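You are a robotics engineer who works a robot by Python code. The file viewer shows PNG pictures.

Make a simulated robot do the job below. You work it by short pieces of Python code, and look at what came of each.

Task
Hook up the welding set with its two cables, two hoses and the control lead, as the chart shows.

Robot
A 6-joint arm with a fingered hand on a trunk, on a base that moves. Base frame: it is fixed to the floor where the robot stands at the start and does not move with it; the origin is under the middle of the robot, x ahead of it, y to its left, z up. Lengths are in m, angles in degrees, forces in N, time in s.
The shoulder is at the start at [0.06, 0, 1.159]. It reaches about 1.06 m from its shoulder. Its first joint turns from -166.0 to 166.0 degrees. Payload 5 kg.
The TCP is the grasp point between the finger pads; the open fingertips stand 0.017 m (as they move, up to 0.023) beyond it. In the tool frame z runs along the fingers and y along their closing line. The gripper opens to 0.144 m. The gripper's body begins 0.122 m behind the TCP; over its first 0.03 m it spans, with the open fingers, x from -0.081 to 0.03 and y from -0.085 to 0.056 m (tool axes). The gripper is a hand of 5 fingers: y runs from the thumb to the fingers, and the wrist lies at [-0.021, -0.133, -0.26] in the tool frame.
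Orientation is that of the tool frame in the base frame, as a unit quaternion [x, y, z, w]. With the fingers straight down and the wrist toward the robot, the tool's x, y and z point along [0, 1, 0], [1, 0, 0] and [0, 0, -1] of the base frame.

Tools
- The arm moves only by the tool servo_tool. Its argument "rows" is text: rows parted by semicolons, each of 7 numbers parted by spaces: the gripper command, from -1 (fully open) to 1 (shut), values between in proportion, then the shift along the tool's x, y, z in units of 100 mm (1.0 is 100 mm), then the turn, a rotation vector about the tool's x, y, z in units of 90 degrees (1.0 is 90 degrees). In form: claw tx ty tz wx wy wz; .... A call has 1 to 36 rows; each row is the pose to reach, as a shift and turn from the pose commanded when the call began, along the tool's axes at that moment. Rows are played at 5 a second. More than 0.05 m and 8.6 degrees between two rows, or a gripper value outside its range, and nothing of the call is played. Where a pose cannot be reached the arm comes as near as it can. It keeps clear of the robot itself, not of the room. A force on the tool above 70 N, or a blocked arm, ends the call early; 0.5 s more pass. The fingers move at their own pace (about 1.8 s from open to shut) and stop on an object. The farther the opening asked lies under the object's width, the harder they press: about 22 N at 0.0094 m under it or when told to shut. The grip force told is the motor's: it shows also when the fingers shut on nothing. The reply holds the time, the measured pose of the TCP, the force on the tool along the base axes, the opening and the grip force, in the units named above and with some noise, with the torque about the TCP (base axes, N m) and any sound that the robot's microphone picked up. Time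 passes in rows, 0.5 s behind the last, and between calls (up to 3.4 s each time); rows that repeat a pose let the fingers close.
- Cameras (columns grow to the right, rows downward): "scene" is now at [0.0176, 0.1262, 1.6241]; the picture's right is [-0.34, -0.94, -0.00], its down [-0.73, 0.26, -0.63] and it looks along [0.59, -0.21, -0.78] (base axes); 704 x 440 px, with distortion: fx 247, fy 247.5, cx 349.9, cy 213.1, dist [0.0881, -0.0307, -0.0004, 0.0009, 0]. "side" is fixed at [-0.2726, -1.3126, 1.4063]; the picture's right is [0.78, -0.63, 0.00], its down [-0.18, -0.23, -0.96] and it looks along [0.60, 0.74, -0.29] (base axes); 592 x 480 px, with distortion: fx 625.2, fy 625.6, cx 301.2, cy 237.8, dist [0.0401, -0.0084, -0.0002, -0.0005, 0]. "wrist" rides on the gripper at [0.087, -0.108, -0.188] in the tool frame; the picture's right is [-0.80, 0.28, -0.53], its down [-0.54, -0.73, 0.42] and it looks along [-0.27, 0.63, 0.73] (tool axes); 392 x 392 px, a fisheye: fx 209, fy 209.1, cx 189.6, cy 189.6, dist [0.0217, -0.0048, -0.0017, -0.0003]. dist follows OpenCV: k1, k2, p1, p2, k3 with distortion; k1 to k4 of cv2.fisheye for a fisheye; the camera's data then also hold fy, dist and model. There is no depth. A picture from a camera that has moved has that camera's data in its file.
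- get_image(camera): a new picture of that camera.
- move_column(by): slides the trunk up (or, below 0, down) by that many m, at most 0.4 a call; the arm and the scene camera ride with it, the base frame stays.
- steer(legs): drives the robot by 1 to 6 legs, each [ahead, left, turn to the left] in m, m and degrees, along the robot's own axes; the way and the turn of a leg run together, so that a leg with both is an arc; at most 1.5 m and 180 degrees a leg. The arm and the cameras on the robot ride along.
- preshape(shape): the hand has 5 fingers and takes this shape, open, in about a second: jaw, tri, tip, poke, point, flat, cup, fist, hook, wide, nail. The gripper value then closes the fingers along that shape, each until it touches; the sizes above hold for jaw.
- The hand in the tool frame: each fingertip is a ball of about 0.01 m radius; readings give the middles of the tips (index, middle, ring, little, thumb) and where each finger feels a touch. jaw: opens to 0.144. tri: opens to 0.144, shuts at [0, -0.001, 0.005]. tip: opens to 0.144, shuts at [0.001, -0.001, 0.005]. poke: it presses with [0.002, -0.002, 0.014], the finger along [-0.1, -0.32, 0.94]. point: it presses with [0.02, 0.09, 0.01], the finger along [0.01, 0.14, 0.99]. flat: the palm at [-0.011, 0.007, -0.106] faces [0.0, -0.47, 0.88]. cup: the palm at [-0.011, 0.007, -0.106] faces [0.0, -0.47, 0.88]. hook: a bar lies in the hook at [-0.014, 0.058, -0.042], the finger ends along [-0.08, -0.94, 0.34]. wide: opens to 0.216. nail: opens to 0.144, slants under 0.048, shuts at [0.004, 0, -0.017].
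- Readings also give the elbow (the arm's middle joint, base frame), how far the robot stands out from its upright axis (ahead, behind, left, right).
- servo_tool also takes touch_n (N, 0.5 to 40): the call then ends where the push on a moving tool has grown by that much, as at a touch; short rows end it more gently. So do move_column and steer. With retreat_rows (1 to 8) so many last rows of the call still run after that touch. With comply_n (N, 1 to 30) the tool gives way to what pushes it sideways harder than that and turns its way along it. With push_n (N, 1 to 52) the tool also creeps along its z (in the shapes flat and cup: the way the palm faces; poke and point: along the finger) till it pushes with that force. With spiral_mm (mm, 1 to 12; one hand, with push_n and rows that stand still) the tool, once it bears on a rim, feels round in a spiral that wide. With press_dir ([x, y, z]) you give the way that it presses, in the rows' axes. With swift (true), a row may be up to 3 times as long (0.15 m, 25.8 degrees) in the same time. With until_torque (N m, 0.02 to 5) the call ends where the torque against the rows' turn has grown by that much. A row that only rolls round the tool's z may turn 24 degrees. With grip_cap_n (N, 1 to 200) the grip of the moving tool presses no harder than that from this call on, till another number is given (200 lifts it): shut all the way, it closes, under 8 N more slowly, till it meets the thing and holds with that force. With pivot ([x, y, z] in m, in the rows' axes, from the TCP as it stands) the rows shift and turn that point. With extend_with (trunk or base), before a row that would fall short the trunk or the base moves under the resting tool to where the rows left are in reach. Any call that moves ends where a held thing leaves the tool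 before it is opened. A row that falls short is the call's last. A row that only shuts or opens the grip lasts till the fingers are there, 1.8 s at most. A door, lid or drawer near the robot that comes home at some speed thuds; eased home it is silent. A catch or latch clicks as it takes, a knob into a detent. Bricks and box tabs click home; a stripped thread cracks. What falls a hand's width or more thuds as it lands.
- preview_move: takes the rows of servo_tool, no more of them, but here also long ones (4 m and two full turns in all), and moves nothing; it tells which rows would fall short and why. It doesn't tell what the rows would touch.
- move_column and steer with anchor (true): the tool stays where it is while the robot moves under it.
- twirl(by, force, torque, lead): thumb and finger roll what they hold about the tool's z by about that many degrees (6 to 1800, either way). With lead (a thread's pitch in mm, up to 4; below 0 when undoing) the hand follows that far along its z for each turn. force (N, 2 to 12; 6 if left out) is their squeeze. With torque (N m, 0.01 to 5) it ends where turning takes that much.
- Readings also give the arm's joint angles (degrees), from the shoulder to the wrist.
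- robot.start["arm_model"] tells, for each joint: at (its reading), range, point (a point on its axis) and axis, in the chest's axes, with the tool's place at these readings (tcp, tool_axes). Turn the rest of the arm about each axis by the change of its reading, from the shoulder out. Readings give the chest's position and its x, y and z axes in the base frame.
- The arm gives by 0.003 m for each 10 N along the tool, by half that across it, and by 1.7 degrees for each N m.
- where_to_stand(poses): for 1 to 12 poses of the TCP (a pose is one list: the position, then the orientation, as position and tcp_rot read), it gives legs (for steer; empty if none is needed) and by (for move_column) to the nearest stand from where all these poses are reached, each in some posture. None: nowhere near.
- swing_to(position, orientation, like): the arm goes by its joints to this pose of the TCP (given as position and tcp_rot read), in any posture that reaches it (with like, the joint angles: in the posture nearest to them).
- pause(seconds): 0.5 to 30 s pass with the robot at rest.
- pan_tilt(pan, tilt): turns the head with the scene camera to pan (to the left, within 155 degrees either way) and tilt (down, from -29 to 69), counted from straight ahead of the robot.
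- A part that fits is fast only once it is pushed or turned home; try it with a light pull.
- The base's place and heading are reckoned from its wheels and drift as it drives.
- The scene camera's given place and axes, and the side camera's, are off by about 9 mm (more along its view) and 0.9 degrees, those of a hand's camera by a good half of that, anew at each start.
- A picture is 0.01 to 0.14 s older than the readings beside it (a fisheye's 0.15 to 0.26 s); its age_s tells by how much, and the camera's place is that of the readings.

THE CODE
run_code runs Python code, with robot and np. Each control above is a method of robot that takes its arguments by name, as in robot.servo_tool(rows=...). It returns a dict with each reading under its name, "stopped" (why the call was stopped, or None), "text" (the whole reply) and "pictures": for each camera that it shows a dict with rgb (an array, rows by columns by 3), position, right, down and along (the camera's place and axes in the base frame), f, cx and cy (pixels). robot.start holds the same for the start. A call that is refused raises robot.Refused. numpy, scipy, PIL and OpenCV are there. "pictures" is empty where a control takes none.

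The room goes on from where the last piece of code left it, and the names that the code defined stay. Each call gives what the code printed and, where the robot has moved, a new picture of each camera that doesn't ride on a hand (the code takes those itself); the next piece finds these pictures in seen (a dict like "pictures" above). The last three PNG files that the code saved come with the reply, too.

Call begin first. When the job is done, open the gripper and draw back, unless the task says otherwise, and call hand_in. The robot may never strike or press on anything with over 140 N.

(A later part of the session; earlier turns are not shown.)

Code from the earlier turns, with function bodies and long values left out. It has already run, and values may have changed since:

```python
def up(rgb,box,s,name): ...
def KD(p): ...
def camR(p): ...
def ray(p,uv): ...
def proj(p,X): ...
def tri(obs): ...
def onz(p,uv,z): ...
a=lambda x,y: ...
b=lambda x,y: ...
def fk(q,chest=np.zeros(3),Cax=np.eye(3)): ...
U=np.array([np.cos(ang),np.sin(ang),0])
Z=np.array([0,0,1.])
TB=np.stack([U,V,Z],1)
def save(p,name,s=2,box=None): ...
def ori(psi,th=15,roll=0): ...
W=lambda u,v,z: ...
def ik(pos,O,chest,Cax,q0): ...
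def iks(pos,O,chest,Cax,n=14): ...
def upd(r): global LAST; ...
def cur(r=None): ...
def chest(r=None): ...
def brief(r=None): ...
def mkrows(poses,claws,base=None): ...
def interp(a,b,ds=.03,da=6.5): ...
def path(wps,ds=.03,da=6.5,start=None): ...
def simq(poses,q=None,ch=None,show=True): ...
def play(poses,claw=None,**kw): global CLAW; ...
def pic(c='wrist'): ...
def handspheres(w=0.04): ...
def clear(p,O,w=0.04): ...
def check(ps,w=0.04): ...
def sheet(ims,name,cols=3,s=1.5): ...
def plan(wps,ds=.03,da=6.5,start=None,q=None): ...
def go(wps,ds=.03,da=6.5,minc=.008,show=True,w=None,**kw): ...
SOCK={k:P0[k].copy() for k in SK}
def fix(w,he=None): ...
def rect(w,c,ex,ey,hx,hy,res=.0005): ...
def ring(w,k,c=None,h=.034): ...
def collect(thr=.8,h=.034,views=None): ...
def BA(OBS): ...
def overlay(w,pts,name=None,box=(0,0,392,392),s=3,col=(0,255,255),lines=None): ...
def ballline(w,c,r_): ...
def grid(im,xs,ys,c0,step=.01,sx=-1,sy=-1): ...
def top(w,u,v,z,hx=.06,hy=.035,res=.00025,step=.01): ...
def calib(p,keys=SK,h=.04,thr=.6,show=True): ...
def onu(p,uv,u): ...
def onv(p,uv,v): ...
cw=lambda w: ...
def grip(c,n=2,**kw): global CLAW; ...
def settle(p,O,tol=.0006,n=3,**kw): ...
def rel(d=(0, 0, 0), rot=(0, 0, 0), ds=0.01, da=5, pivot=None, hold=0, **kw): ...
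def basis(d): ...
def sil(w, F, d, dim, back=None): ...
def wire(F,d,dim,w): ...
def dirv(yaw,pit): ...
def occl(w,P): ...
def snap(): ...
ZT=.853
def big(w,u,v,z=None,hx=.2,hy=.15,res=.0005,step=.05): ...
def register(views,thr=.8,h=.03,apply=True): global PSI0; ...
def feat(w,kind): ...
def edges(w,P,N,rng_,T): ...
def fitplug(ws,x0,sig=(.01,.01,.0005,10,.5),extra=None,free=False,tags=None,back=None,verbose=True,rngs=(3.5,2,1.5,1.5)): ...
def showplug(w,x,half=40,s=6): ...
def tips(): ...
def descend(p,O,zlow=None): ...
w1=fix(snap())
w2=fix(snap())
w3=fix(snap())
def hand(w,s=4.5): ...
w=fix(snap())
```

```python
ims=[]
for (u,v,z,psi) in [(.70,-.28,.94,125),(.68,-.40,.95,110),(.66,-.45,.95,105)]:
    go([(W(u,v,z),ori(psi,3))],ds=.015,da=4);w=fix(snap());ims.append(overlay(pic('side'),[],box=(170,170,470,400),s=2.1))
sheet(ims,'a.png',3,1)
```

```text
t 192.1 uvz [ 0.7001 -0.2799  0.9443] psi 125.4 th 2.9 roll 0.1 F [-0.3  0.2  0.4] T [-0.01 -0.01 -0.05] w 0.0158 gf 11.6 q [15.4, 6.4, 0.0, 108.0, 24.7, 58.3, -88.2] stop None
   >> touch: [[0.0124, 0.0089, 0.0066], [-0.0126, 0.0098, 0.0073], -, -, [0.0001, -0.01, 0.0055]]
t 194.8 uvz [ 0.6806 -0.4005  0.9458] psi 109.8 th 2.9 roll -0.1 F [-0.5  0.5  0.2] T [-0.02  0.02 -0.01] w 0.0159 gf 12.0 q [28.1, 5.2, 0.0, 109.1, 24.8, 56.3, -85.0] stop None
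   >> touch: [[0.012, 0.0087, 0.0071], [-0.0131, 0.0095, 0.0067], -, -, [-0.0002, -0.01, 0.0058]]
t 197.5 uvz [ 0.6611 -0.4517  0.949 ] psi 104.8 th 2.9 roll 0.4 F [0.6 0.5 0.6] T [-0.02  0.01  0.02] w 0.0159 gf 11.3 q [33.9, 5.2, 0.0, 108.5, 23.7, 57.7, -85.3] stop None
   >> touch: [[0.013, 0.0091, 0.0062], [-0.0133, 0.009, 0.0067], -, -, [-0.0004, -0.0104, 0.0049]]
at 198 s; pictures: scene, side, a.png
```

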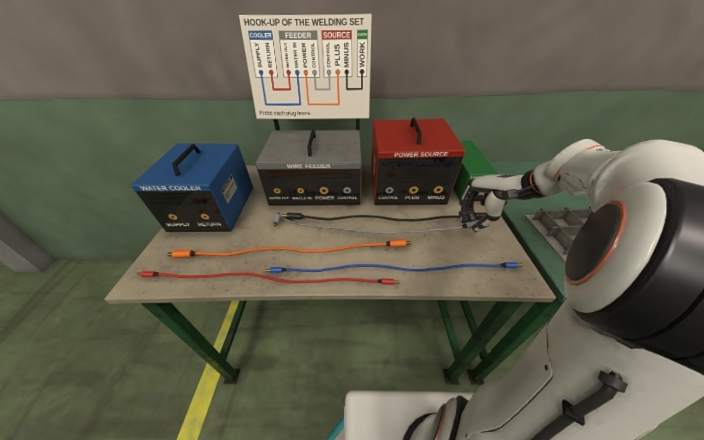

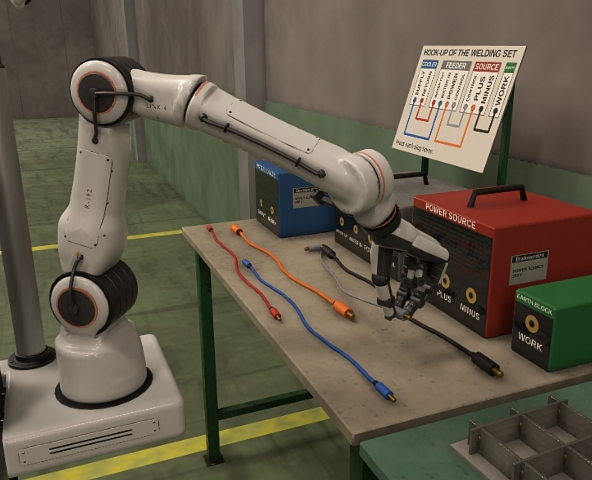

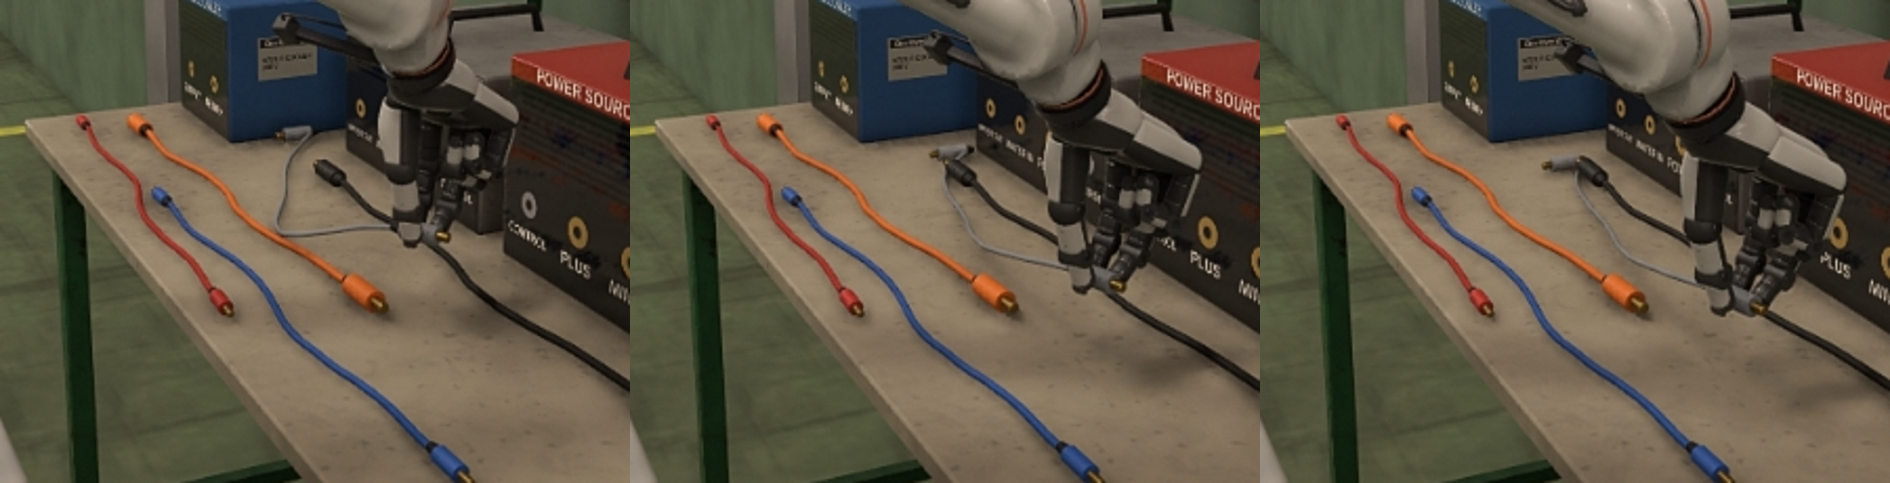

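```python
ims=[overlay(w,[],s=2)]
go([(W(.66,-.45,.95),ori(65,3))],ds=.015,da=4);w=fix(snap());ims.append(overlay(w,[],s=2))
sheet(ims,'a.png',2,1)
```

```text
t 201.1 uvz [ 0.6583 -0.4465  0.9507] psi 65.1 th 2.7 roll 0.2 F [-0.1 -0.2 -0.4] T [0.02 0.02 0.02] w 0.0141 gf 11.7 q [23.9, -4.7, 0.0, 119.3, -4.4, 33.0, -9.8] stop None
   >> touch: [[0.0118, 0.0093, 0.0072], [-0.0128, 0.0088, 0.0066], -, -, [-0.0004, -0.0097, 0.0056]]
at 202 s; pictures: scene, side, a.png
```

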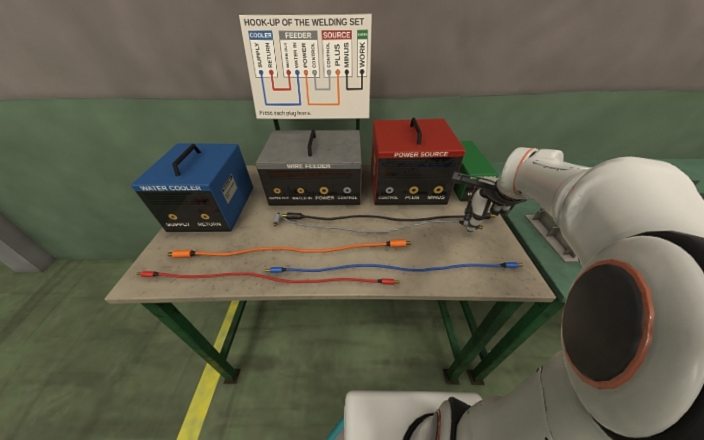

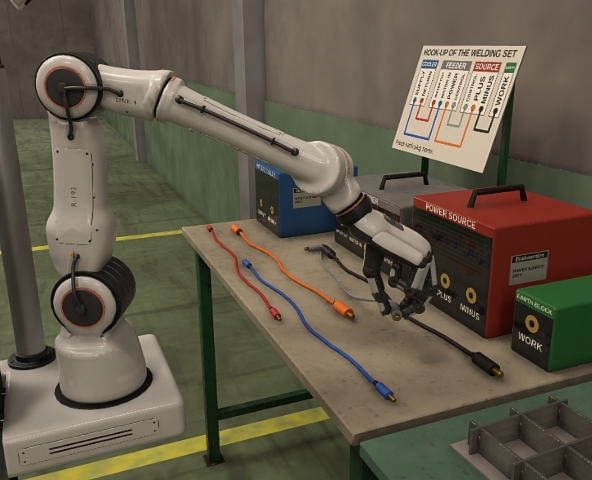

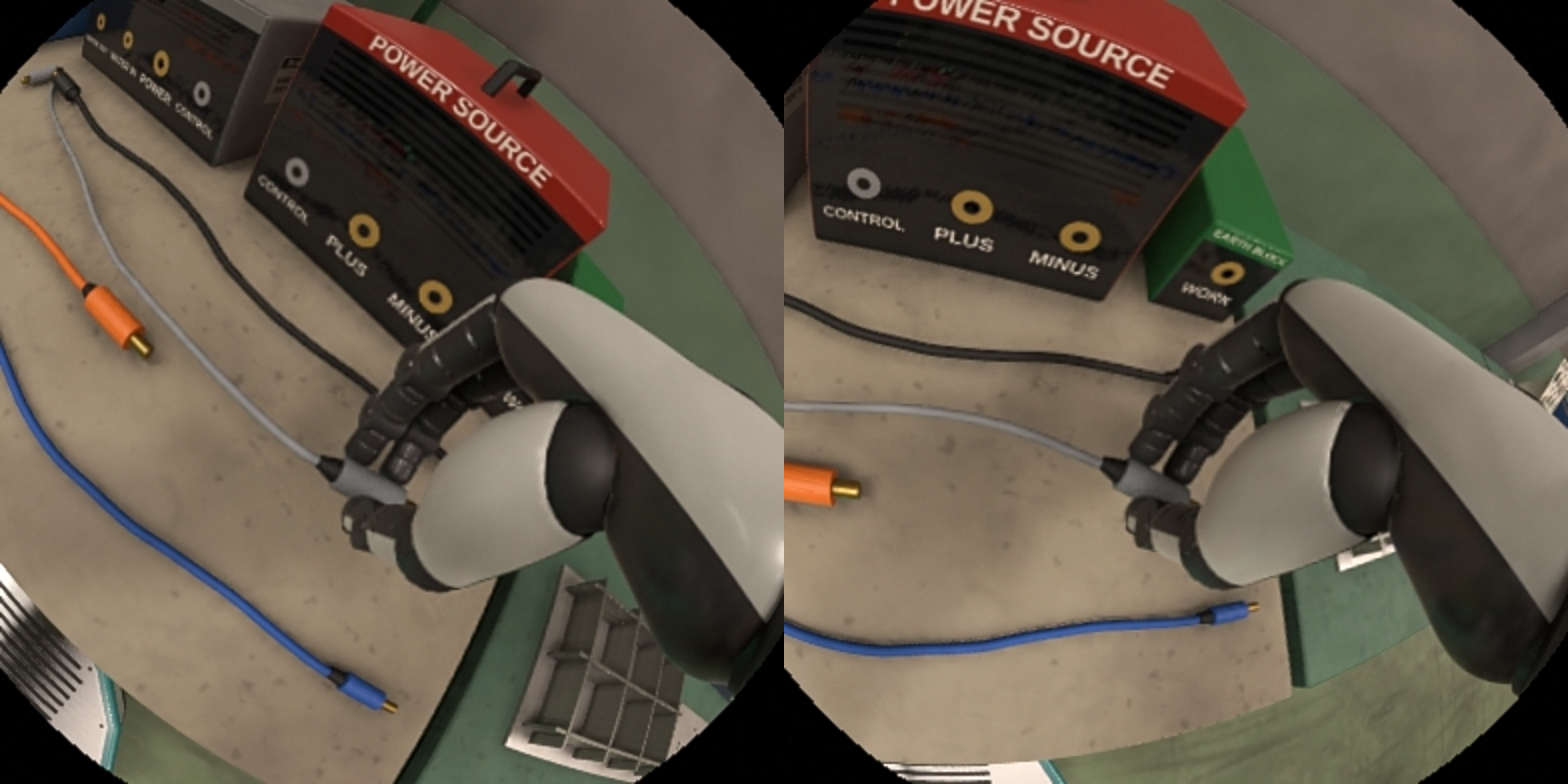

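```python
def putdown(u,v,O,zg,wopen=.032):
    go([(W(u,v,zg+.012),O)],ds=.012,da=4,show=False,minc=.004);settle(W(u,v,zg+.012),O,n=1)
    play(interp(cur(),(W(u,v,zg+.0012),O),ds=.003));brief()
    grip(cw(wopen),2);rel((0,0,.03),ds=.008);rel((0,0,.06),ds=.02);brief()
putdown(.71,-.39,ori(88,3),.8685)
go([(W(.72,.0,.97),ori(75,12))]);wa=fix(snap())
go([(W(.72,.10,.96),ori(80,12))]);wb=fix(snap())
sheet([big(wa,.75,.15),big(wb,.75,.15)],'a.png',2,1)
```

```text
t 205.6 uvz [ 0.7098 -0.3918  0.8707] psi 88.2 th 2.8 roll -0.2 F [ 0.1  0.2 -0.4] T [-0.01  0.02 -0.03] w 0.0145 gf 12.2 q [21.1, 7.9, 0.0, 117.5, 29.4, 27.6, -55.5] stop None
   >> touch: [[0.0123, 0.0094, 0.0066], [-0.0127, 0.0085, 0.0075], -, -, [-0.0004, -0.0099, 0.0057]]
t 209.5 uvz [ 0.7081 -0.389   0.9585] psi 88.2 th 2.7 roll -0.2 F [-0.2  0.3  0.2] T [-0.03 -0.02  0.01] w 0.0297 gf 0.0 q [20.9, 1.7, 0.0, 111.2, 14.3, 40.1, -45.3] stop None
t 213.2 uvz [ 0.7215 -0.003   0.9686] psi 75.2 th 11.7 roll -0.0 F [0.1 0.3 0.2] T [ 0.02 -0.01 -0.01] w 0.0297 gf 0.1 q [-28.0, 5.3, 0.0, 106.8, -39.8, 42.1, 54.2] stop None
t 215.0 uvz [0.7202 0.104  0.9626] psi 79.8 th 11.6 roll -0.2 F [ 0.1 -0.2  0.2] T [ 0.03 -0.01  0.05] w 0.0297 gf 0.0 q [-37.1, 13.6, 0.0, 97.3, -43.3, 45.6, 58.5] stop None
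at 215 s; pictures: scene, side, a.png
```

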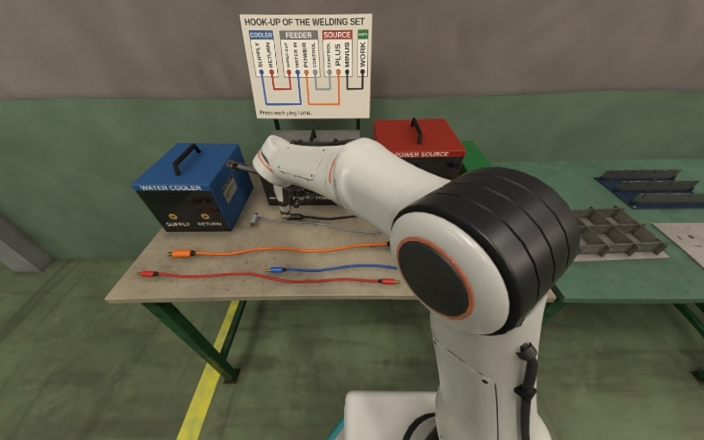

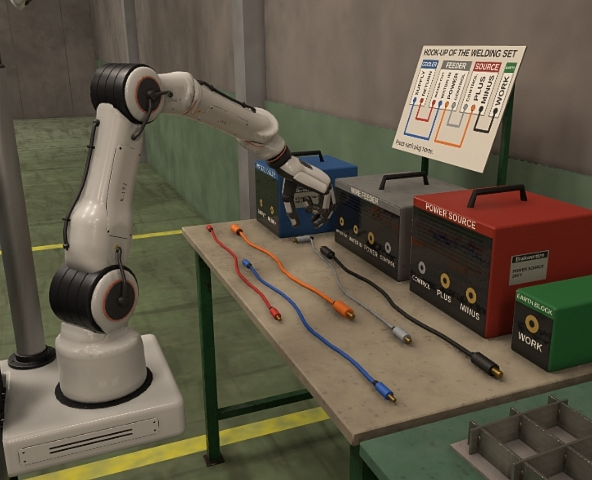

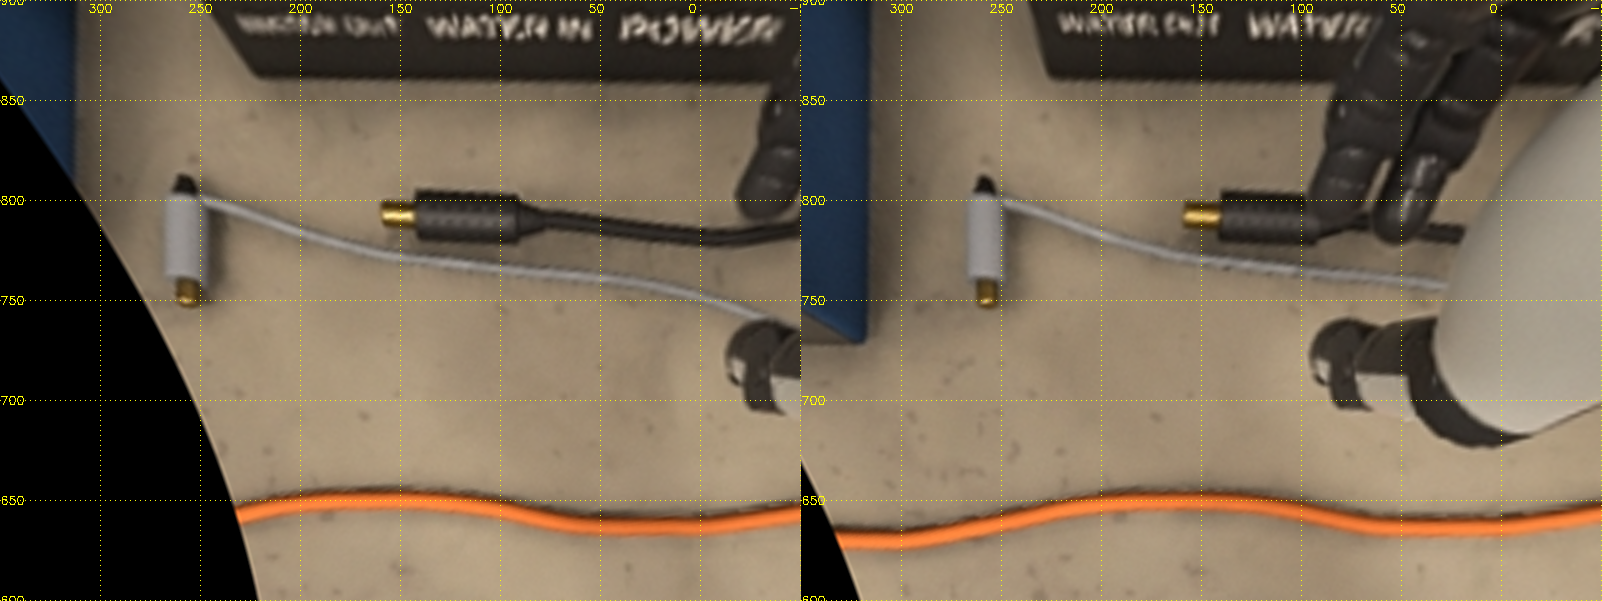

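```python
upd(robot.preshape(shape='tip'));grip(cw(.022))
O=ori(75,3);pg=(.784,.205)
print(clear(W(pg[0],pg[1],.868),O,.02))
go([(W(pg[0],pg[1],.93),O)])
descend(pg,O)
grip(cw(.006),2,grip_cap_n=5);brief();tips()
w=fix(snap())
sheet([hand(w)],'a.png',2,1)
```

```text
((0.0037, 'cool', 16), -0.0007)
t 220.5 uvz [0.7846 0.1999 0.9331] psi 75.0 th 3.1 roll -0.1 F [ 0.2 -0.7  0.2] T [ 0.01 -0.02 -0.01] w 0.0195 gf 0.1 q [-43.6, 39.6, 0.0, 61.9, -53.8, 69.9, 52.9] stop None
t 225.7 uvz [0.7831 0.2072 0.8668] psi 75.0 th 3.1 roll -0.1 F [ 0.  -0.5  1.6] T [ 0.05  0.05 -0.02] w 0.0225 gf 0.1 q [-44.1, 42.8, 0.0, 65.9, -54.6, 63.2, 60.6] stop stopped in row 10: the force on the tool changed by as much as was asked; the commanded pose now lies on the row's line, as far along as the tool got
   >> touch: [-, -, -, -, [0.0044, -0.0262, 0.018]]
   >> stopped in row 10: the force on the tool changed by as much as was asked; the commanded pose now lies on the row's line, as far along as the tool got
t 227.4 uvz [0.783  0.2071 0.8671] psi 75.0 th 3.1 roll -0.1 F [ 0.  -0.   0.4] T [-0.01  0.03  0.03] w 0.0079 gf 4.7 q [-44.1, 42.8, 0.0, 65.9, -54.5, 63.2, 60.5] stop None
   tips [[0.0015, 0.0089, 0.0051], [-0.0121, -0.0042, -0.0801], [0.0015, -0.0121, 0.0031]]
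at 228 s; pictures: scene, side, a.png
```

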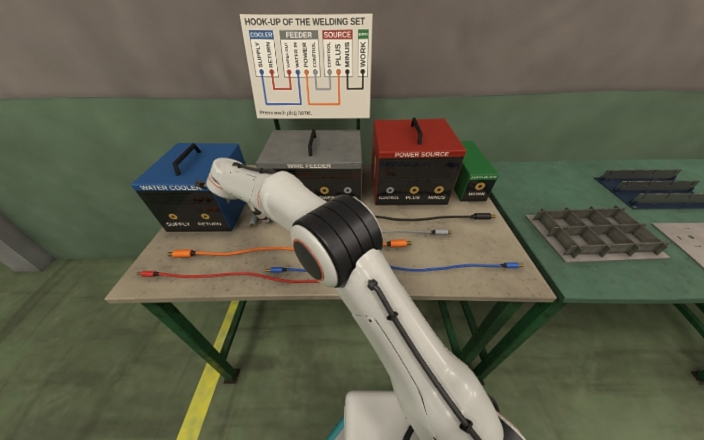

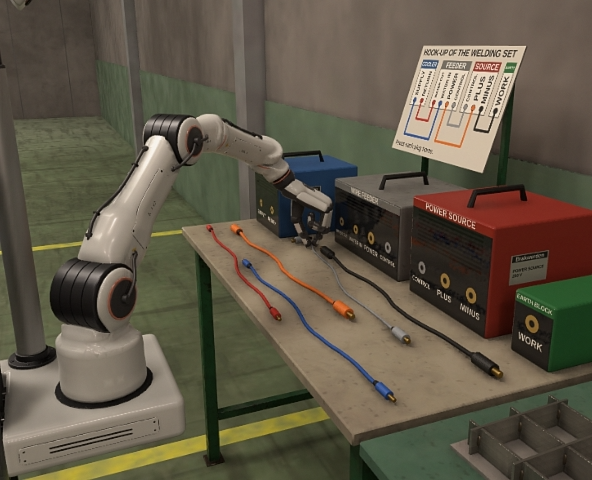

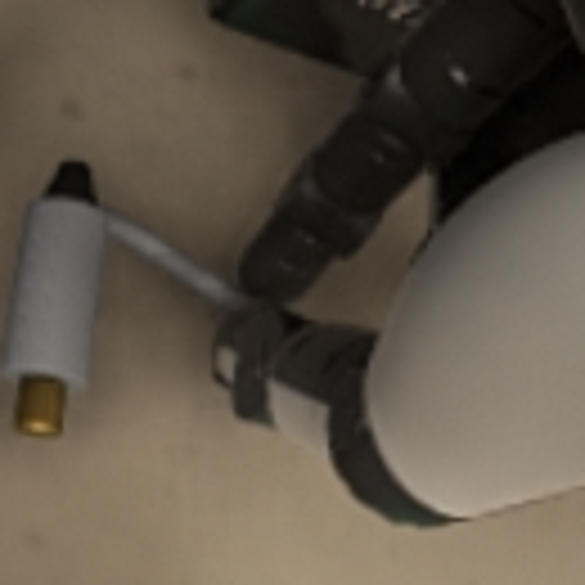

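```python
ims=[]
for i in range(2):
    rel((-.042,-.006,0),ds=.004);brief();ims.append(hand(fix(snap())))
sheet(ims,'a.png',2,1)
```

```text
t 230.3 uvz [0.7426 0.2008 0.8687] psi 74.9 th 3.0 roll 0.2 F [-0.3  1.  -0.1] T [-0.   -0.03 -0.01] w 0.0079 gf 4.5 q [-46.1, 36.8, 0.0, 75.5, -55.6, 61.4, 65.4] stop None
t 233.4 uvz [0.6993 0.195  0.8676] psi 75.0 th 3.0 roll 0.4 F [-0.4 -0.2 -0.1] T [-0.02 -0.03 -0.01] w 0.0079 gf 5.2 q [-48.7, 31.3, 0.0, 84.3, -57.3, 60.1, 70.9] stop None
at 234 s; pictures: scene, side, a.png
```

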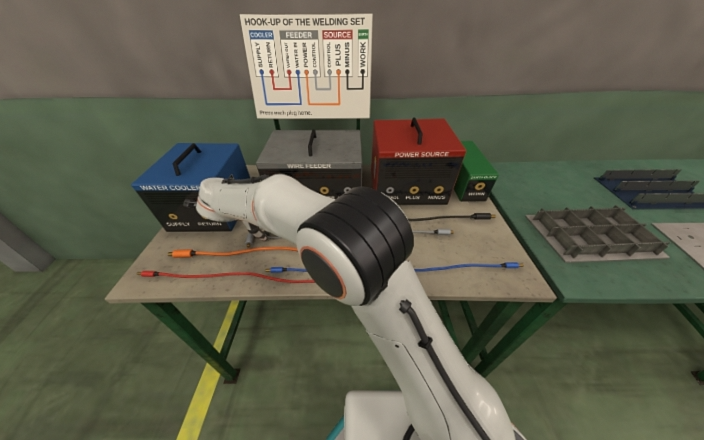

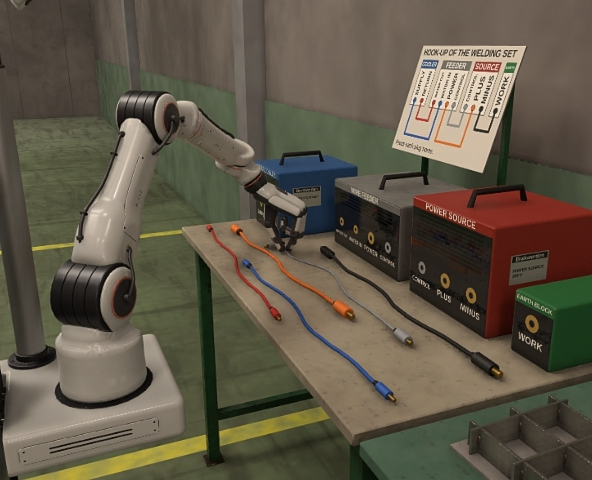

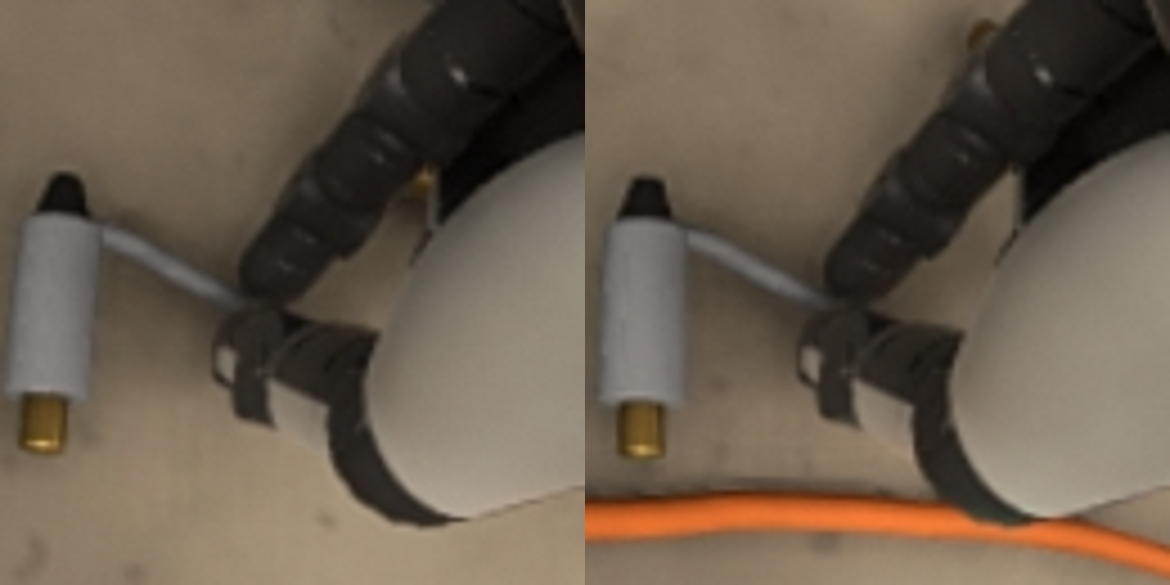

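```python
grip(cw(.022),2);rel((0,0,.02),ds=.005);rel((0,0,.07),ds=.02)
upd(robot.preshape(shape='tri'));grip(cw(.036))
go([(W(.72,.10,.96),ori(80,12))]);wa=fix(snap())
go([(W(.77,.07,.93),ori(89,14))]);wb=fix(snap())
COL='black';xb=fitplug([wa,wb],[.792,.141,ZT+.0115,89,0],back=.035)
xb1=fitplug([wb],[.792,.141,ZT+.0115,89,0],back=.035)
sheet([big(wa,.75,.15),showplug(wa,xb),showplug(wb,xb)],'a.png',2,1)
for th in (10,14): print(th,clear(W(.792,.115,.87),ori(89,th),.034), clear(SOCK['minus']-U*.026+Z*.005,ori(0,th),.02))
```

```text
t 242.9 uvz [0.7208 0.1004 0.9647] psi 80.3 th 11.7 roll -0.3 F [ 0.3 -0.2  0. ] T [-0.   -0.03  0.  ] w 0.0345 gf 0.0 q [-36.8, 13.1, 0.0, 97.7, -42.8, 45.0, 57.7] stop None
t 244.4 uvz [0.7698 0.0725 0.9288] psi 88.9 th 13.9 roll 0.5 F [ 0.1 -0.7 -0.2] T [ 0.01 -0.07 -0.05] w 0.0345 gf 0.2 q [-27.8, 18.1, 0.0, 96.6, -22.1, 31.8, 35.1] stop None
plug black [ 0.7909  0.1397  0.8648 87.5819  0.0886] n [61, 62] cost 29.9 
plug black [ 0.7903  0.1394  0.8643 87.6695  0.0857] n [62] cost 7.9 
10 ((0.0091, 'feed', 5), -0.0002) ((-0.01, 'srcH', 16), 0.0585)
14 ((0.0091, 'feed', 5), -0.001) ((0.0022, 'src', 0), 0.0577)
at 245 s; pictures: scene, side, a.png
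```

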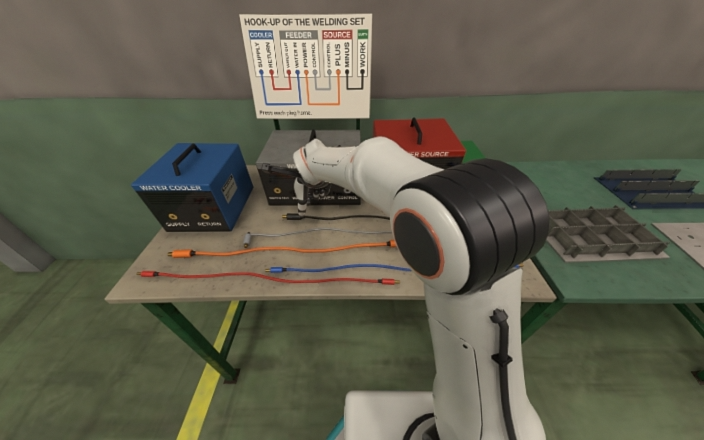

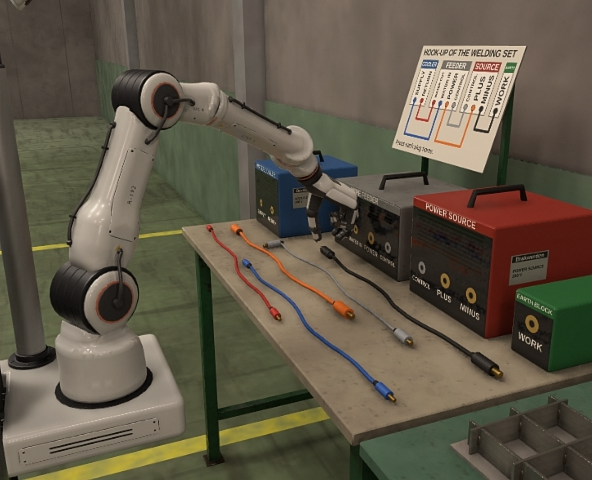

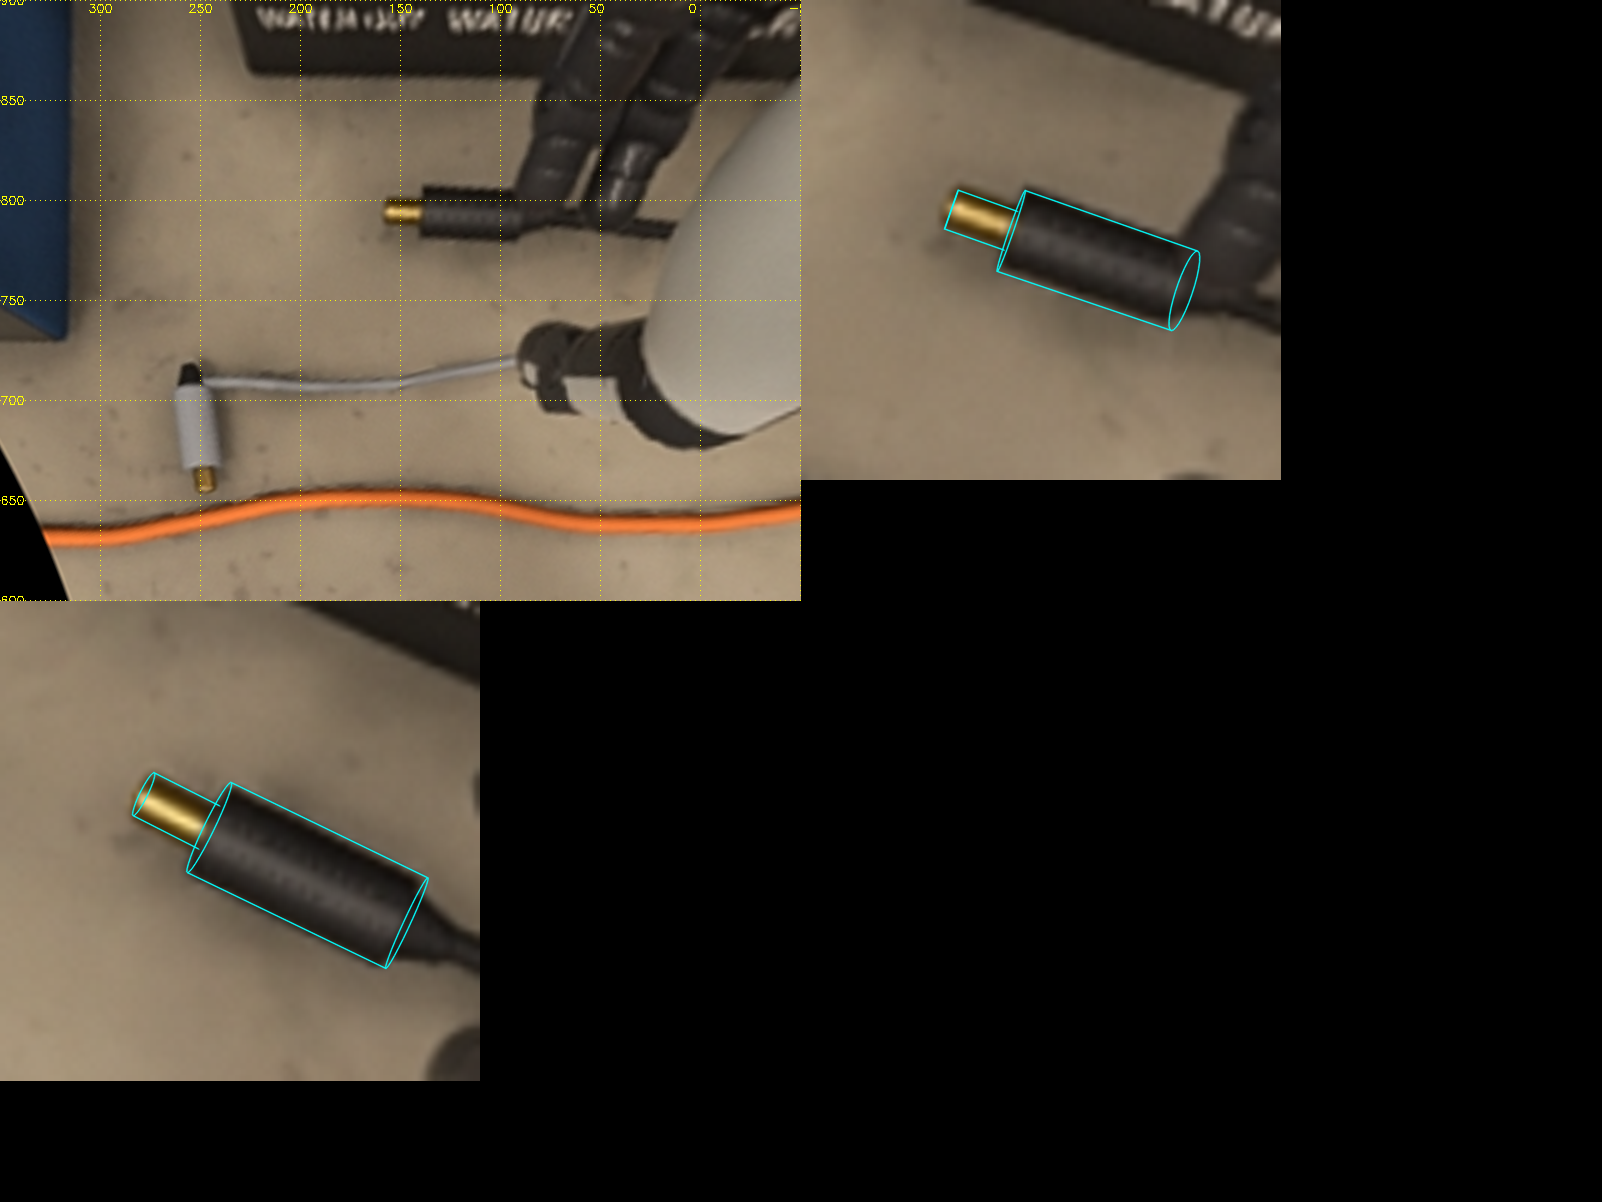

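```python
def totool(w,x):
    p,O=w['tcp'];return O.T@(TB@x[:3]-p),O.T@dirv(*x[3:5])
def fromtool(Ft,dt,pose=None):
    p,O=pose or cur();d=(O@dt)@TB
    return np.r_[(p+O@Ft)@TB,np.degrees(np.arctan2(d[1],d[0])),np.degrees(np.arcsin(d[2]))]
def ptool(Ft,dt,name=''):
    print('   in hand',name,'F mm',np.round(Ft*1000,1),'yaw(y) %.1f pitch(z) %.1f'%(np.degrees(np.arcsin(dt[1])),np.degrees(np.arctan2(dt[2],dt[0]))),'axis at x=0',np.round((Ft-dt*Ft[0]/dt[0])*1000,1))
def approach(x,back,th,roll=-3.5,side=0):
    O=ori(x[3],th,roll);d=dirv(x[3],0)@TB
    pg=x[:3]-d*back+np.array([d[1],-d[0],0])*side
    go([(W(pg[0],pg[1],.925),O)],minc=.004,show=False);descend(pg,O);return O
O=approach(xb1,.028,13)
w0=fix(snap());x0=fitplug([w0],xb1,back=.02);ptool(*totool(w0,x0))
sheet([showplug(w0,x0)],'a.png',2,1)
```

```text
t 250.2 uvz [0.7893 0.1097 0.8734] psi 88.4 th 13.2 roll -3.6 F [-4.9  0.5 -0.2] T [-0.02 -0.19 -0.11] w 0.0344 gf 0.2 q [-31.9, 25.4, 0.0, 95.6, -41.3, 24.9, 60.3] stop stopped in row 6: the force on the tool changed by as much as was asked; the commanded pose now lies on the row's line, as far along as the tool got
   >> touch: [-, [-0.0115, 0.0778, -0.0447], -, -, -]
   >> stopped in row 6: the force on the tool changed by as much as was asked; the commanded pose now lies on the row's line, as far along as the tool got
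plug black [ 0.7905  0.1399  0.8642 87.0889 -0.0445] n [48] cost 4.8 
   in hand  F mm [27.  -0.6 15.9] yaw(y) 0.4 pitch(z) 13.4 axis at x=0 [ 0.  -0.8  9.5]
at 251 s; pictures: scene, side, a.png
```

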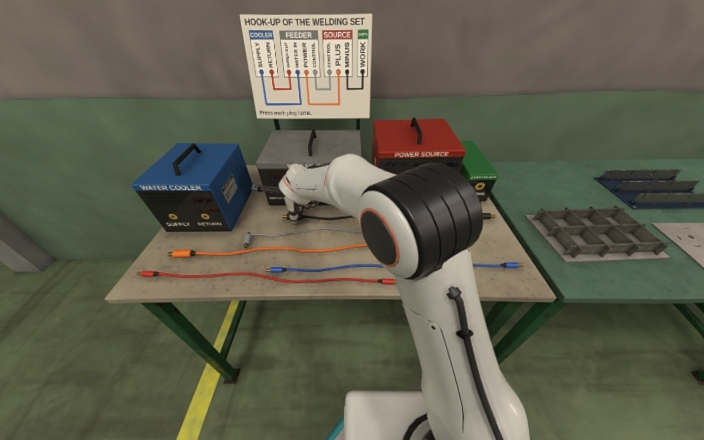

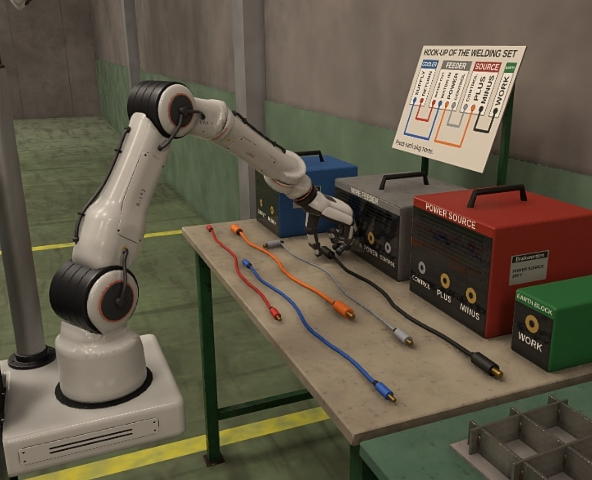

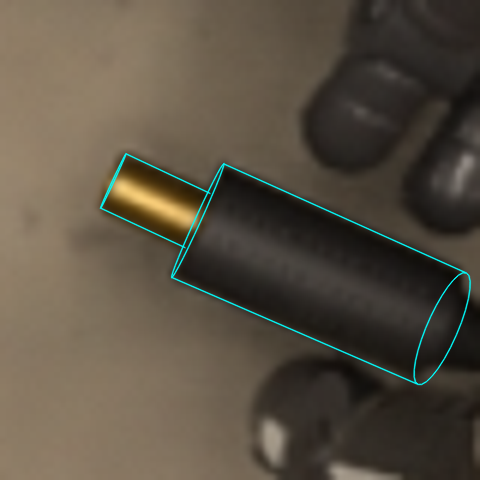

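```python
def handspheres(w=0.04):
    h=w/2+.01
    S=[([.012,h,.004],.0105),([-.013,h,.004],.0105),([0,-h,.004],.0115),([.01,h+.02,-.015],.012),([-.014,h+.022,-.012],.012),([.008,h+.032,-.045],.012),([-.0115,h+.039,-.045],.012),([0,-h-.02,-.025],.014),([0,-h-.035,-.06],.018),
       ([0,-.062,-.11],.033),([.01,.04,-.1],.02),([-.06,.035,-.105],.022),([-.055,.035,-.075],.015),([-.055,-.01,-.085],.013),([-.06,-.04,-.14],.025),([.0,-.02,-.14],.033),([-.021,-.07,-.18],.05),([.088,-.096,-.187],.028),([-.021,-.133,-.26],.06)]
    return np.array([s[0] for s in S]),np.array([s[1] for s in S])
rel((-.0035,0,0));brief()
rel((0,0,-.01),ds=.001,touch_n=2);brief();tips()
```

```text
t 251.5 uvz [0.787  0.1114 0.8769] psi 88.3 th 13.4 roll -3.4 F [-0.3 -0.6  0.3] T [-0.02  0.    0.  ] w 0.0354 gf 0.0 q [-31.9, 25.0, 0.0, 95.9, -40.5, 25.0, 59.4] stop None
t 253.7 uvz [0.7869 0.1097 0.8698] psi 88.3 th 13.3 roll -3.3 F [0.5 0.3 1.3] T [-0.    0.05  0.03] w 0.0343 gf 0.2 q [-31.9, 25.4, 0.0, 96.1, -41.1, 24.4, 60.3] stop stopped in row 9: the force on the tool changed by as much as was asked; the commanded pose now lies on the row's line, as far along as the tool got
   >> touch: [-, -, -, -, [-0.0084, -0.0305, 0.0173]]
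   >> stopped in row 9: the force on the tool changed by as much as was asked; the commanded pose now lies on the row's line, as far along as the tool got
   tips [[0.012, 0.0273, 0.0063], [-0.0128, 0.028, 0.0062], [0.0008, -0.0291, 0.005]]
at 254 s; pictures: scene, side
```

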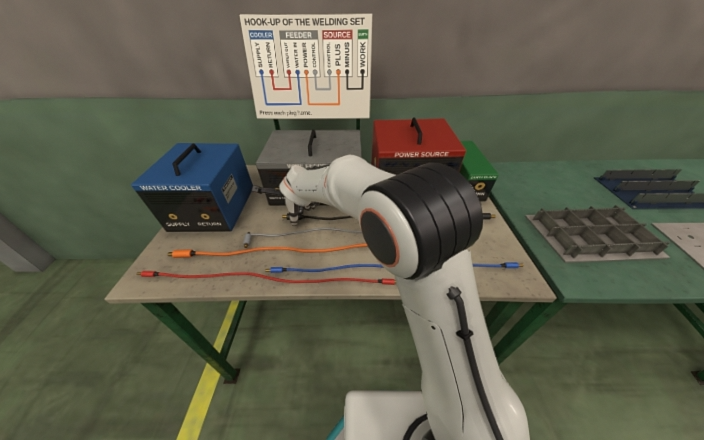

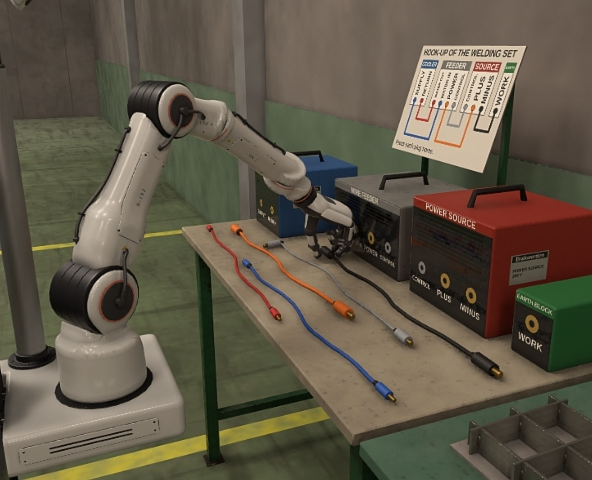

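```python
def inhand(w,Ft,dt,sig=(.003,.003,.003,4,4),back=.012,ytie=True,**kw):
    # refit the held plug; priors in the tool frame
    def extra(y):
        F2,d2=totool(w,y);a0=Ft-dt*Ft[0]/dt[0];a2=F2-d2*F2[0]/d2[0]
        return np.r_[(a2[1]-a0[1])/.0007,(a2[2]-a0[2])/.001,(d2[1]-dt[1])/.02,(d2[2]-dt[2])/.035]
    x=fitplug([w],fromtool(Ft,dt,w['tcp']),sig=(.01,.01,.01,20,20),extra=extra,back=back,verbose=False,**kw)
    return x
grip(1,3,grip_cap_n=15);brief();tips()
w1=fix(snap());x1=fitplug([w1],x0-[.003,0,0,0,0],back=.014,sig=(.005,.003,.0005,5,.5));Ft,dt=totool(w1,x1);ptool(Ft,dt)
rel((-.01,0,.03),ds=.006);brief();tips()
w2=fix(snap());x2=inhand(w2,Ft,dt);ptool(*totool(w2,x2))
sheet([showplug(w1,x1),showplug(w2,x2),overlay(pic('side'),[],box=(280,200,400,320),s=4)],'a.png',3,1)
```

```text
t 254.8 uvz [0.7872 0.1095 0.87  ] psi 88.5 th 13.3 roll -3.4 F [ 0.5 -0.1  2. ] T [-0.06 -0.06  0.  ] w 0.0176 gf 14.6 q [-31.9, 25.4, 0.0, 96.2, -41.2, 24.4, 60.5] stop None
   >> touch: [[0.012, 0.0106, 0.008], [-0.0129, 0.0121, 0.0088], -, -, [0.0006, -0.0119, 0.0055]]
   tips [[0.0128, 0.0178, 0.0066], [-0.0112, 0.0192, 0.0063], [-0.0005, -0.0215, 0.0044]]
plug black [ 0.7874  0.1411  0.8641 87.0118 -0.1545] n [41] cost 4.1 
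   in hand  F mm [29.3 -1.4 12.8] yaw(y) 0.7 pitch(z) 13.5 axis at x=0 [ 0.  -1.7  5.8]
t 257.2 uvz [0.7774 0.1102 0.8995] psi 88.4 th 13.4 roll -3.4 F [ 0.1  0.2 -0.8] T [-0.01  0.01 -0.02] w 0.0182 gf 14.6 q [-32.5, 22.2, 0.0, 96.3, -38.7, 27.7, 56.4] stop None
   >> touch: [[0.0116, 0.0098, 0.0075], [-0.0123, 0.0108, 0.0057], -, -, [0.0004, -0.0121, 0.0051]]
   tips [[0.0126, 0.0179, 0.005], [-0.0116, 0.0182, 0.0064], [0.0004, -0.021, 0.0034]]
   in hand  F mm [29.4 -0.9 13.9] yaw(y) 1.3 pitch(z) 15.1 axis at x=0 [ 0.  -1.6  5.9]
at 258 s; pictures: scene, side, a.png
```

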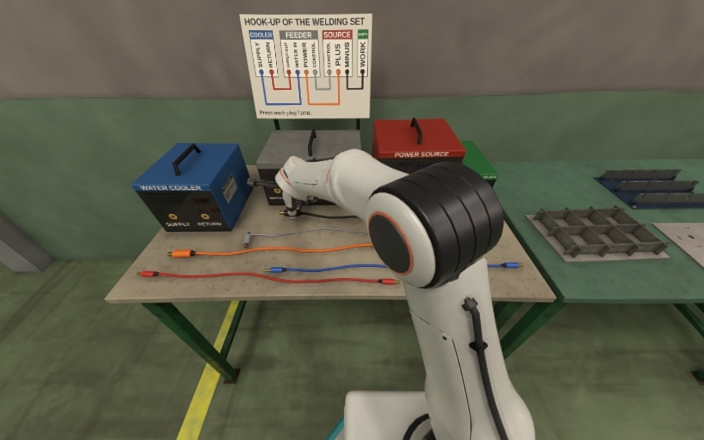

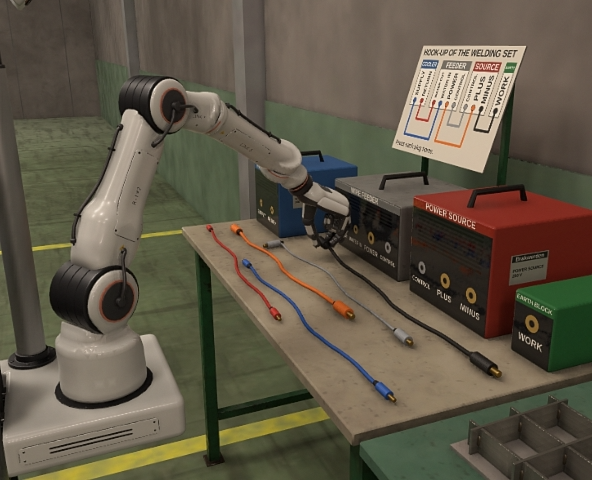

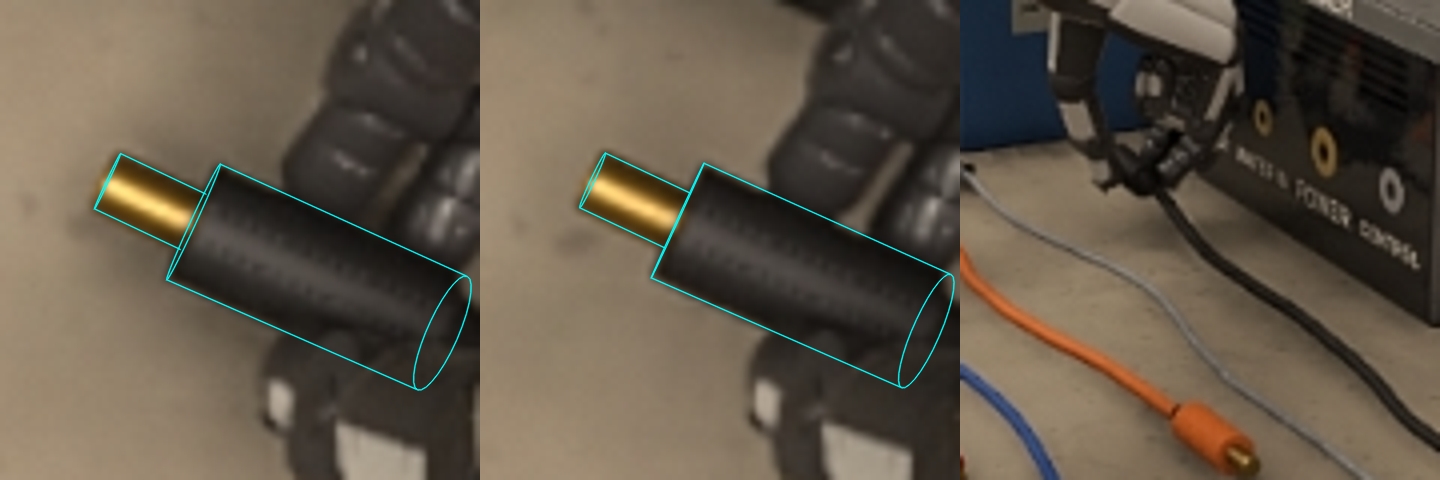

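```python
def sideim(s=2.0): return overlay(pic('side'),[],box=(220,130,540,420),s=s)
ims=[]
for (u,v,z,psi) in [(.72,.07,1.05,70),(.68,-.08,1.10,40),(.66,-.22,1.10,20)]:
    go([(W(u,v,z),ori(psi,13))],ds=.015,da=4);ims.append(sideim())
w=fix(snap());sheet(ims,'a.png',3,1);save(w,'w0.png')
```

```text
t 260.6 uvz [0.7192 0.0711 1.05  ] psi 70.2 th 12.9 roll 0.1 F [ 0.3 -0.6 -1.3] T [ 0.04 -0.01  0.03] w 0.0182 gf 15.0 q [-36.5, 8.9, 0.0, 91.3, -46.5, 60.8, 56.8] stop None
   >> touch: [[0.0121, 0.0098, 0.0078], [-0.0124, 0.011, 0.0061], -, -, [-0.0005, -0.0117, 0.0057]]
t 263.9 uvz [ 0.6786 -0.0811  1.1006] psi 39.9 th 12.9 roll 0.0 F [ 0.1  0.7 -0.8] T [0.05 0.03 0.03] w 0.0181 gf 14.9 q [-31.8, -2.6, 0.0, 97.4, -61.3, 83.9, 69.7] stop None
   >> touch: [[0.0124, 0.0109, 0.0062], [-0.0131, 0.0107, 0.0063], -, -, [0.0003, -0.0127, 0.0043]]
t 266.7 uvz [ 0.6606 -0.2195  1.0998] psi 19.8 th 12.9 roll 0.1 F [ 0.4 -0.8 -1.2] T [-0.06 -0.07  0.  ] w 0.0181 gf 15.0 q [-20.0, -7.4, 0.0, 102.2, -64.9, 90.4, 73.9] stop None
   >> touch: [[0.0121, 0.0101, 0.0069], [-0.0131, 0.0118, 0.0054], -, -, [-0.0006, -0.013, 0.0057]]
at 267 s; pictures: scene, side, a.png, w0.png
```

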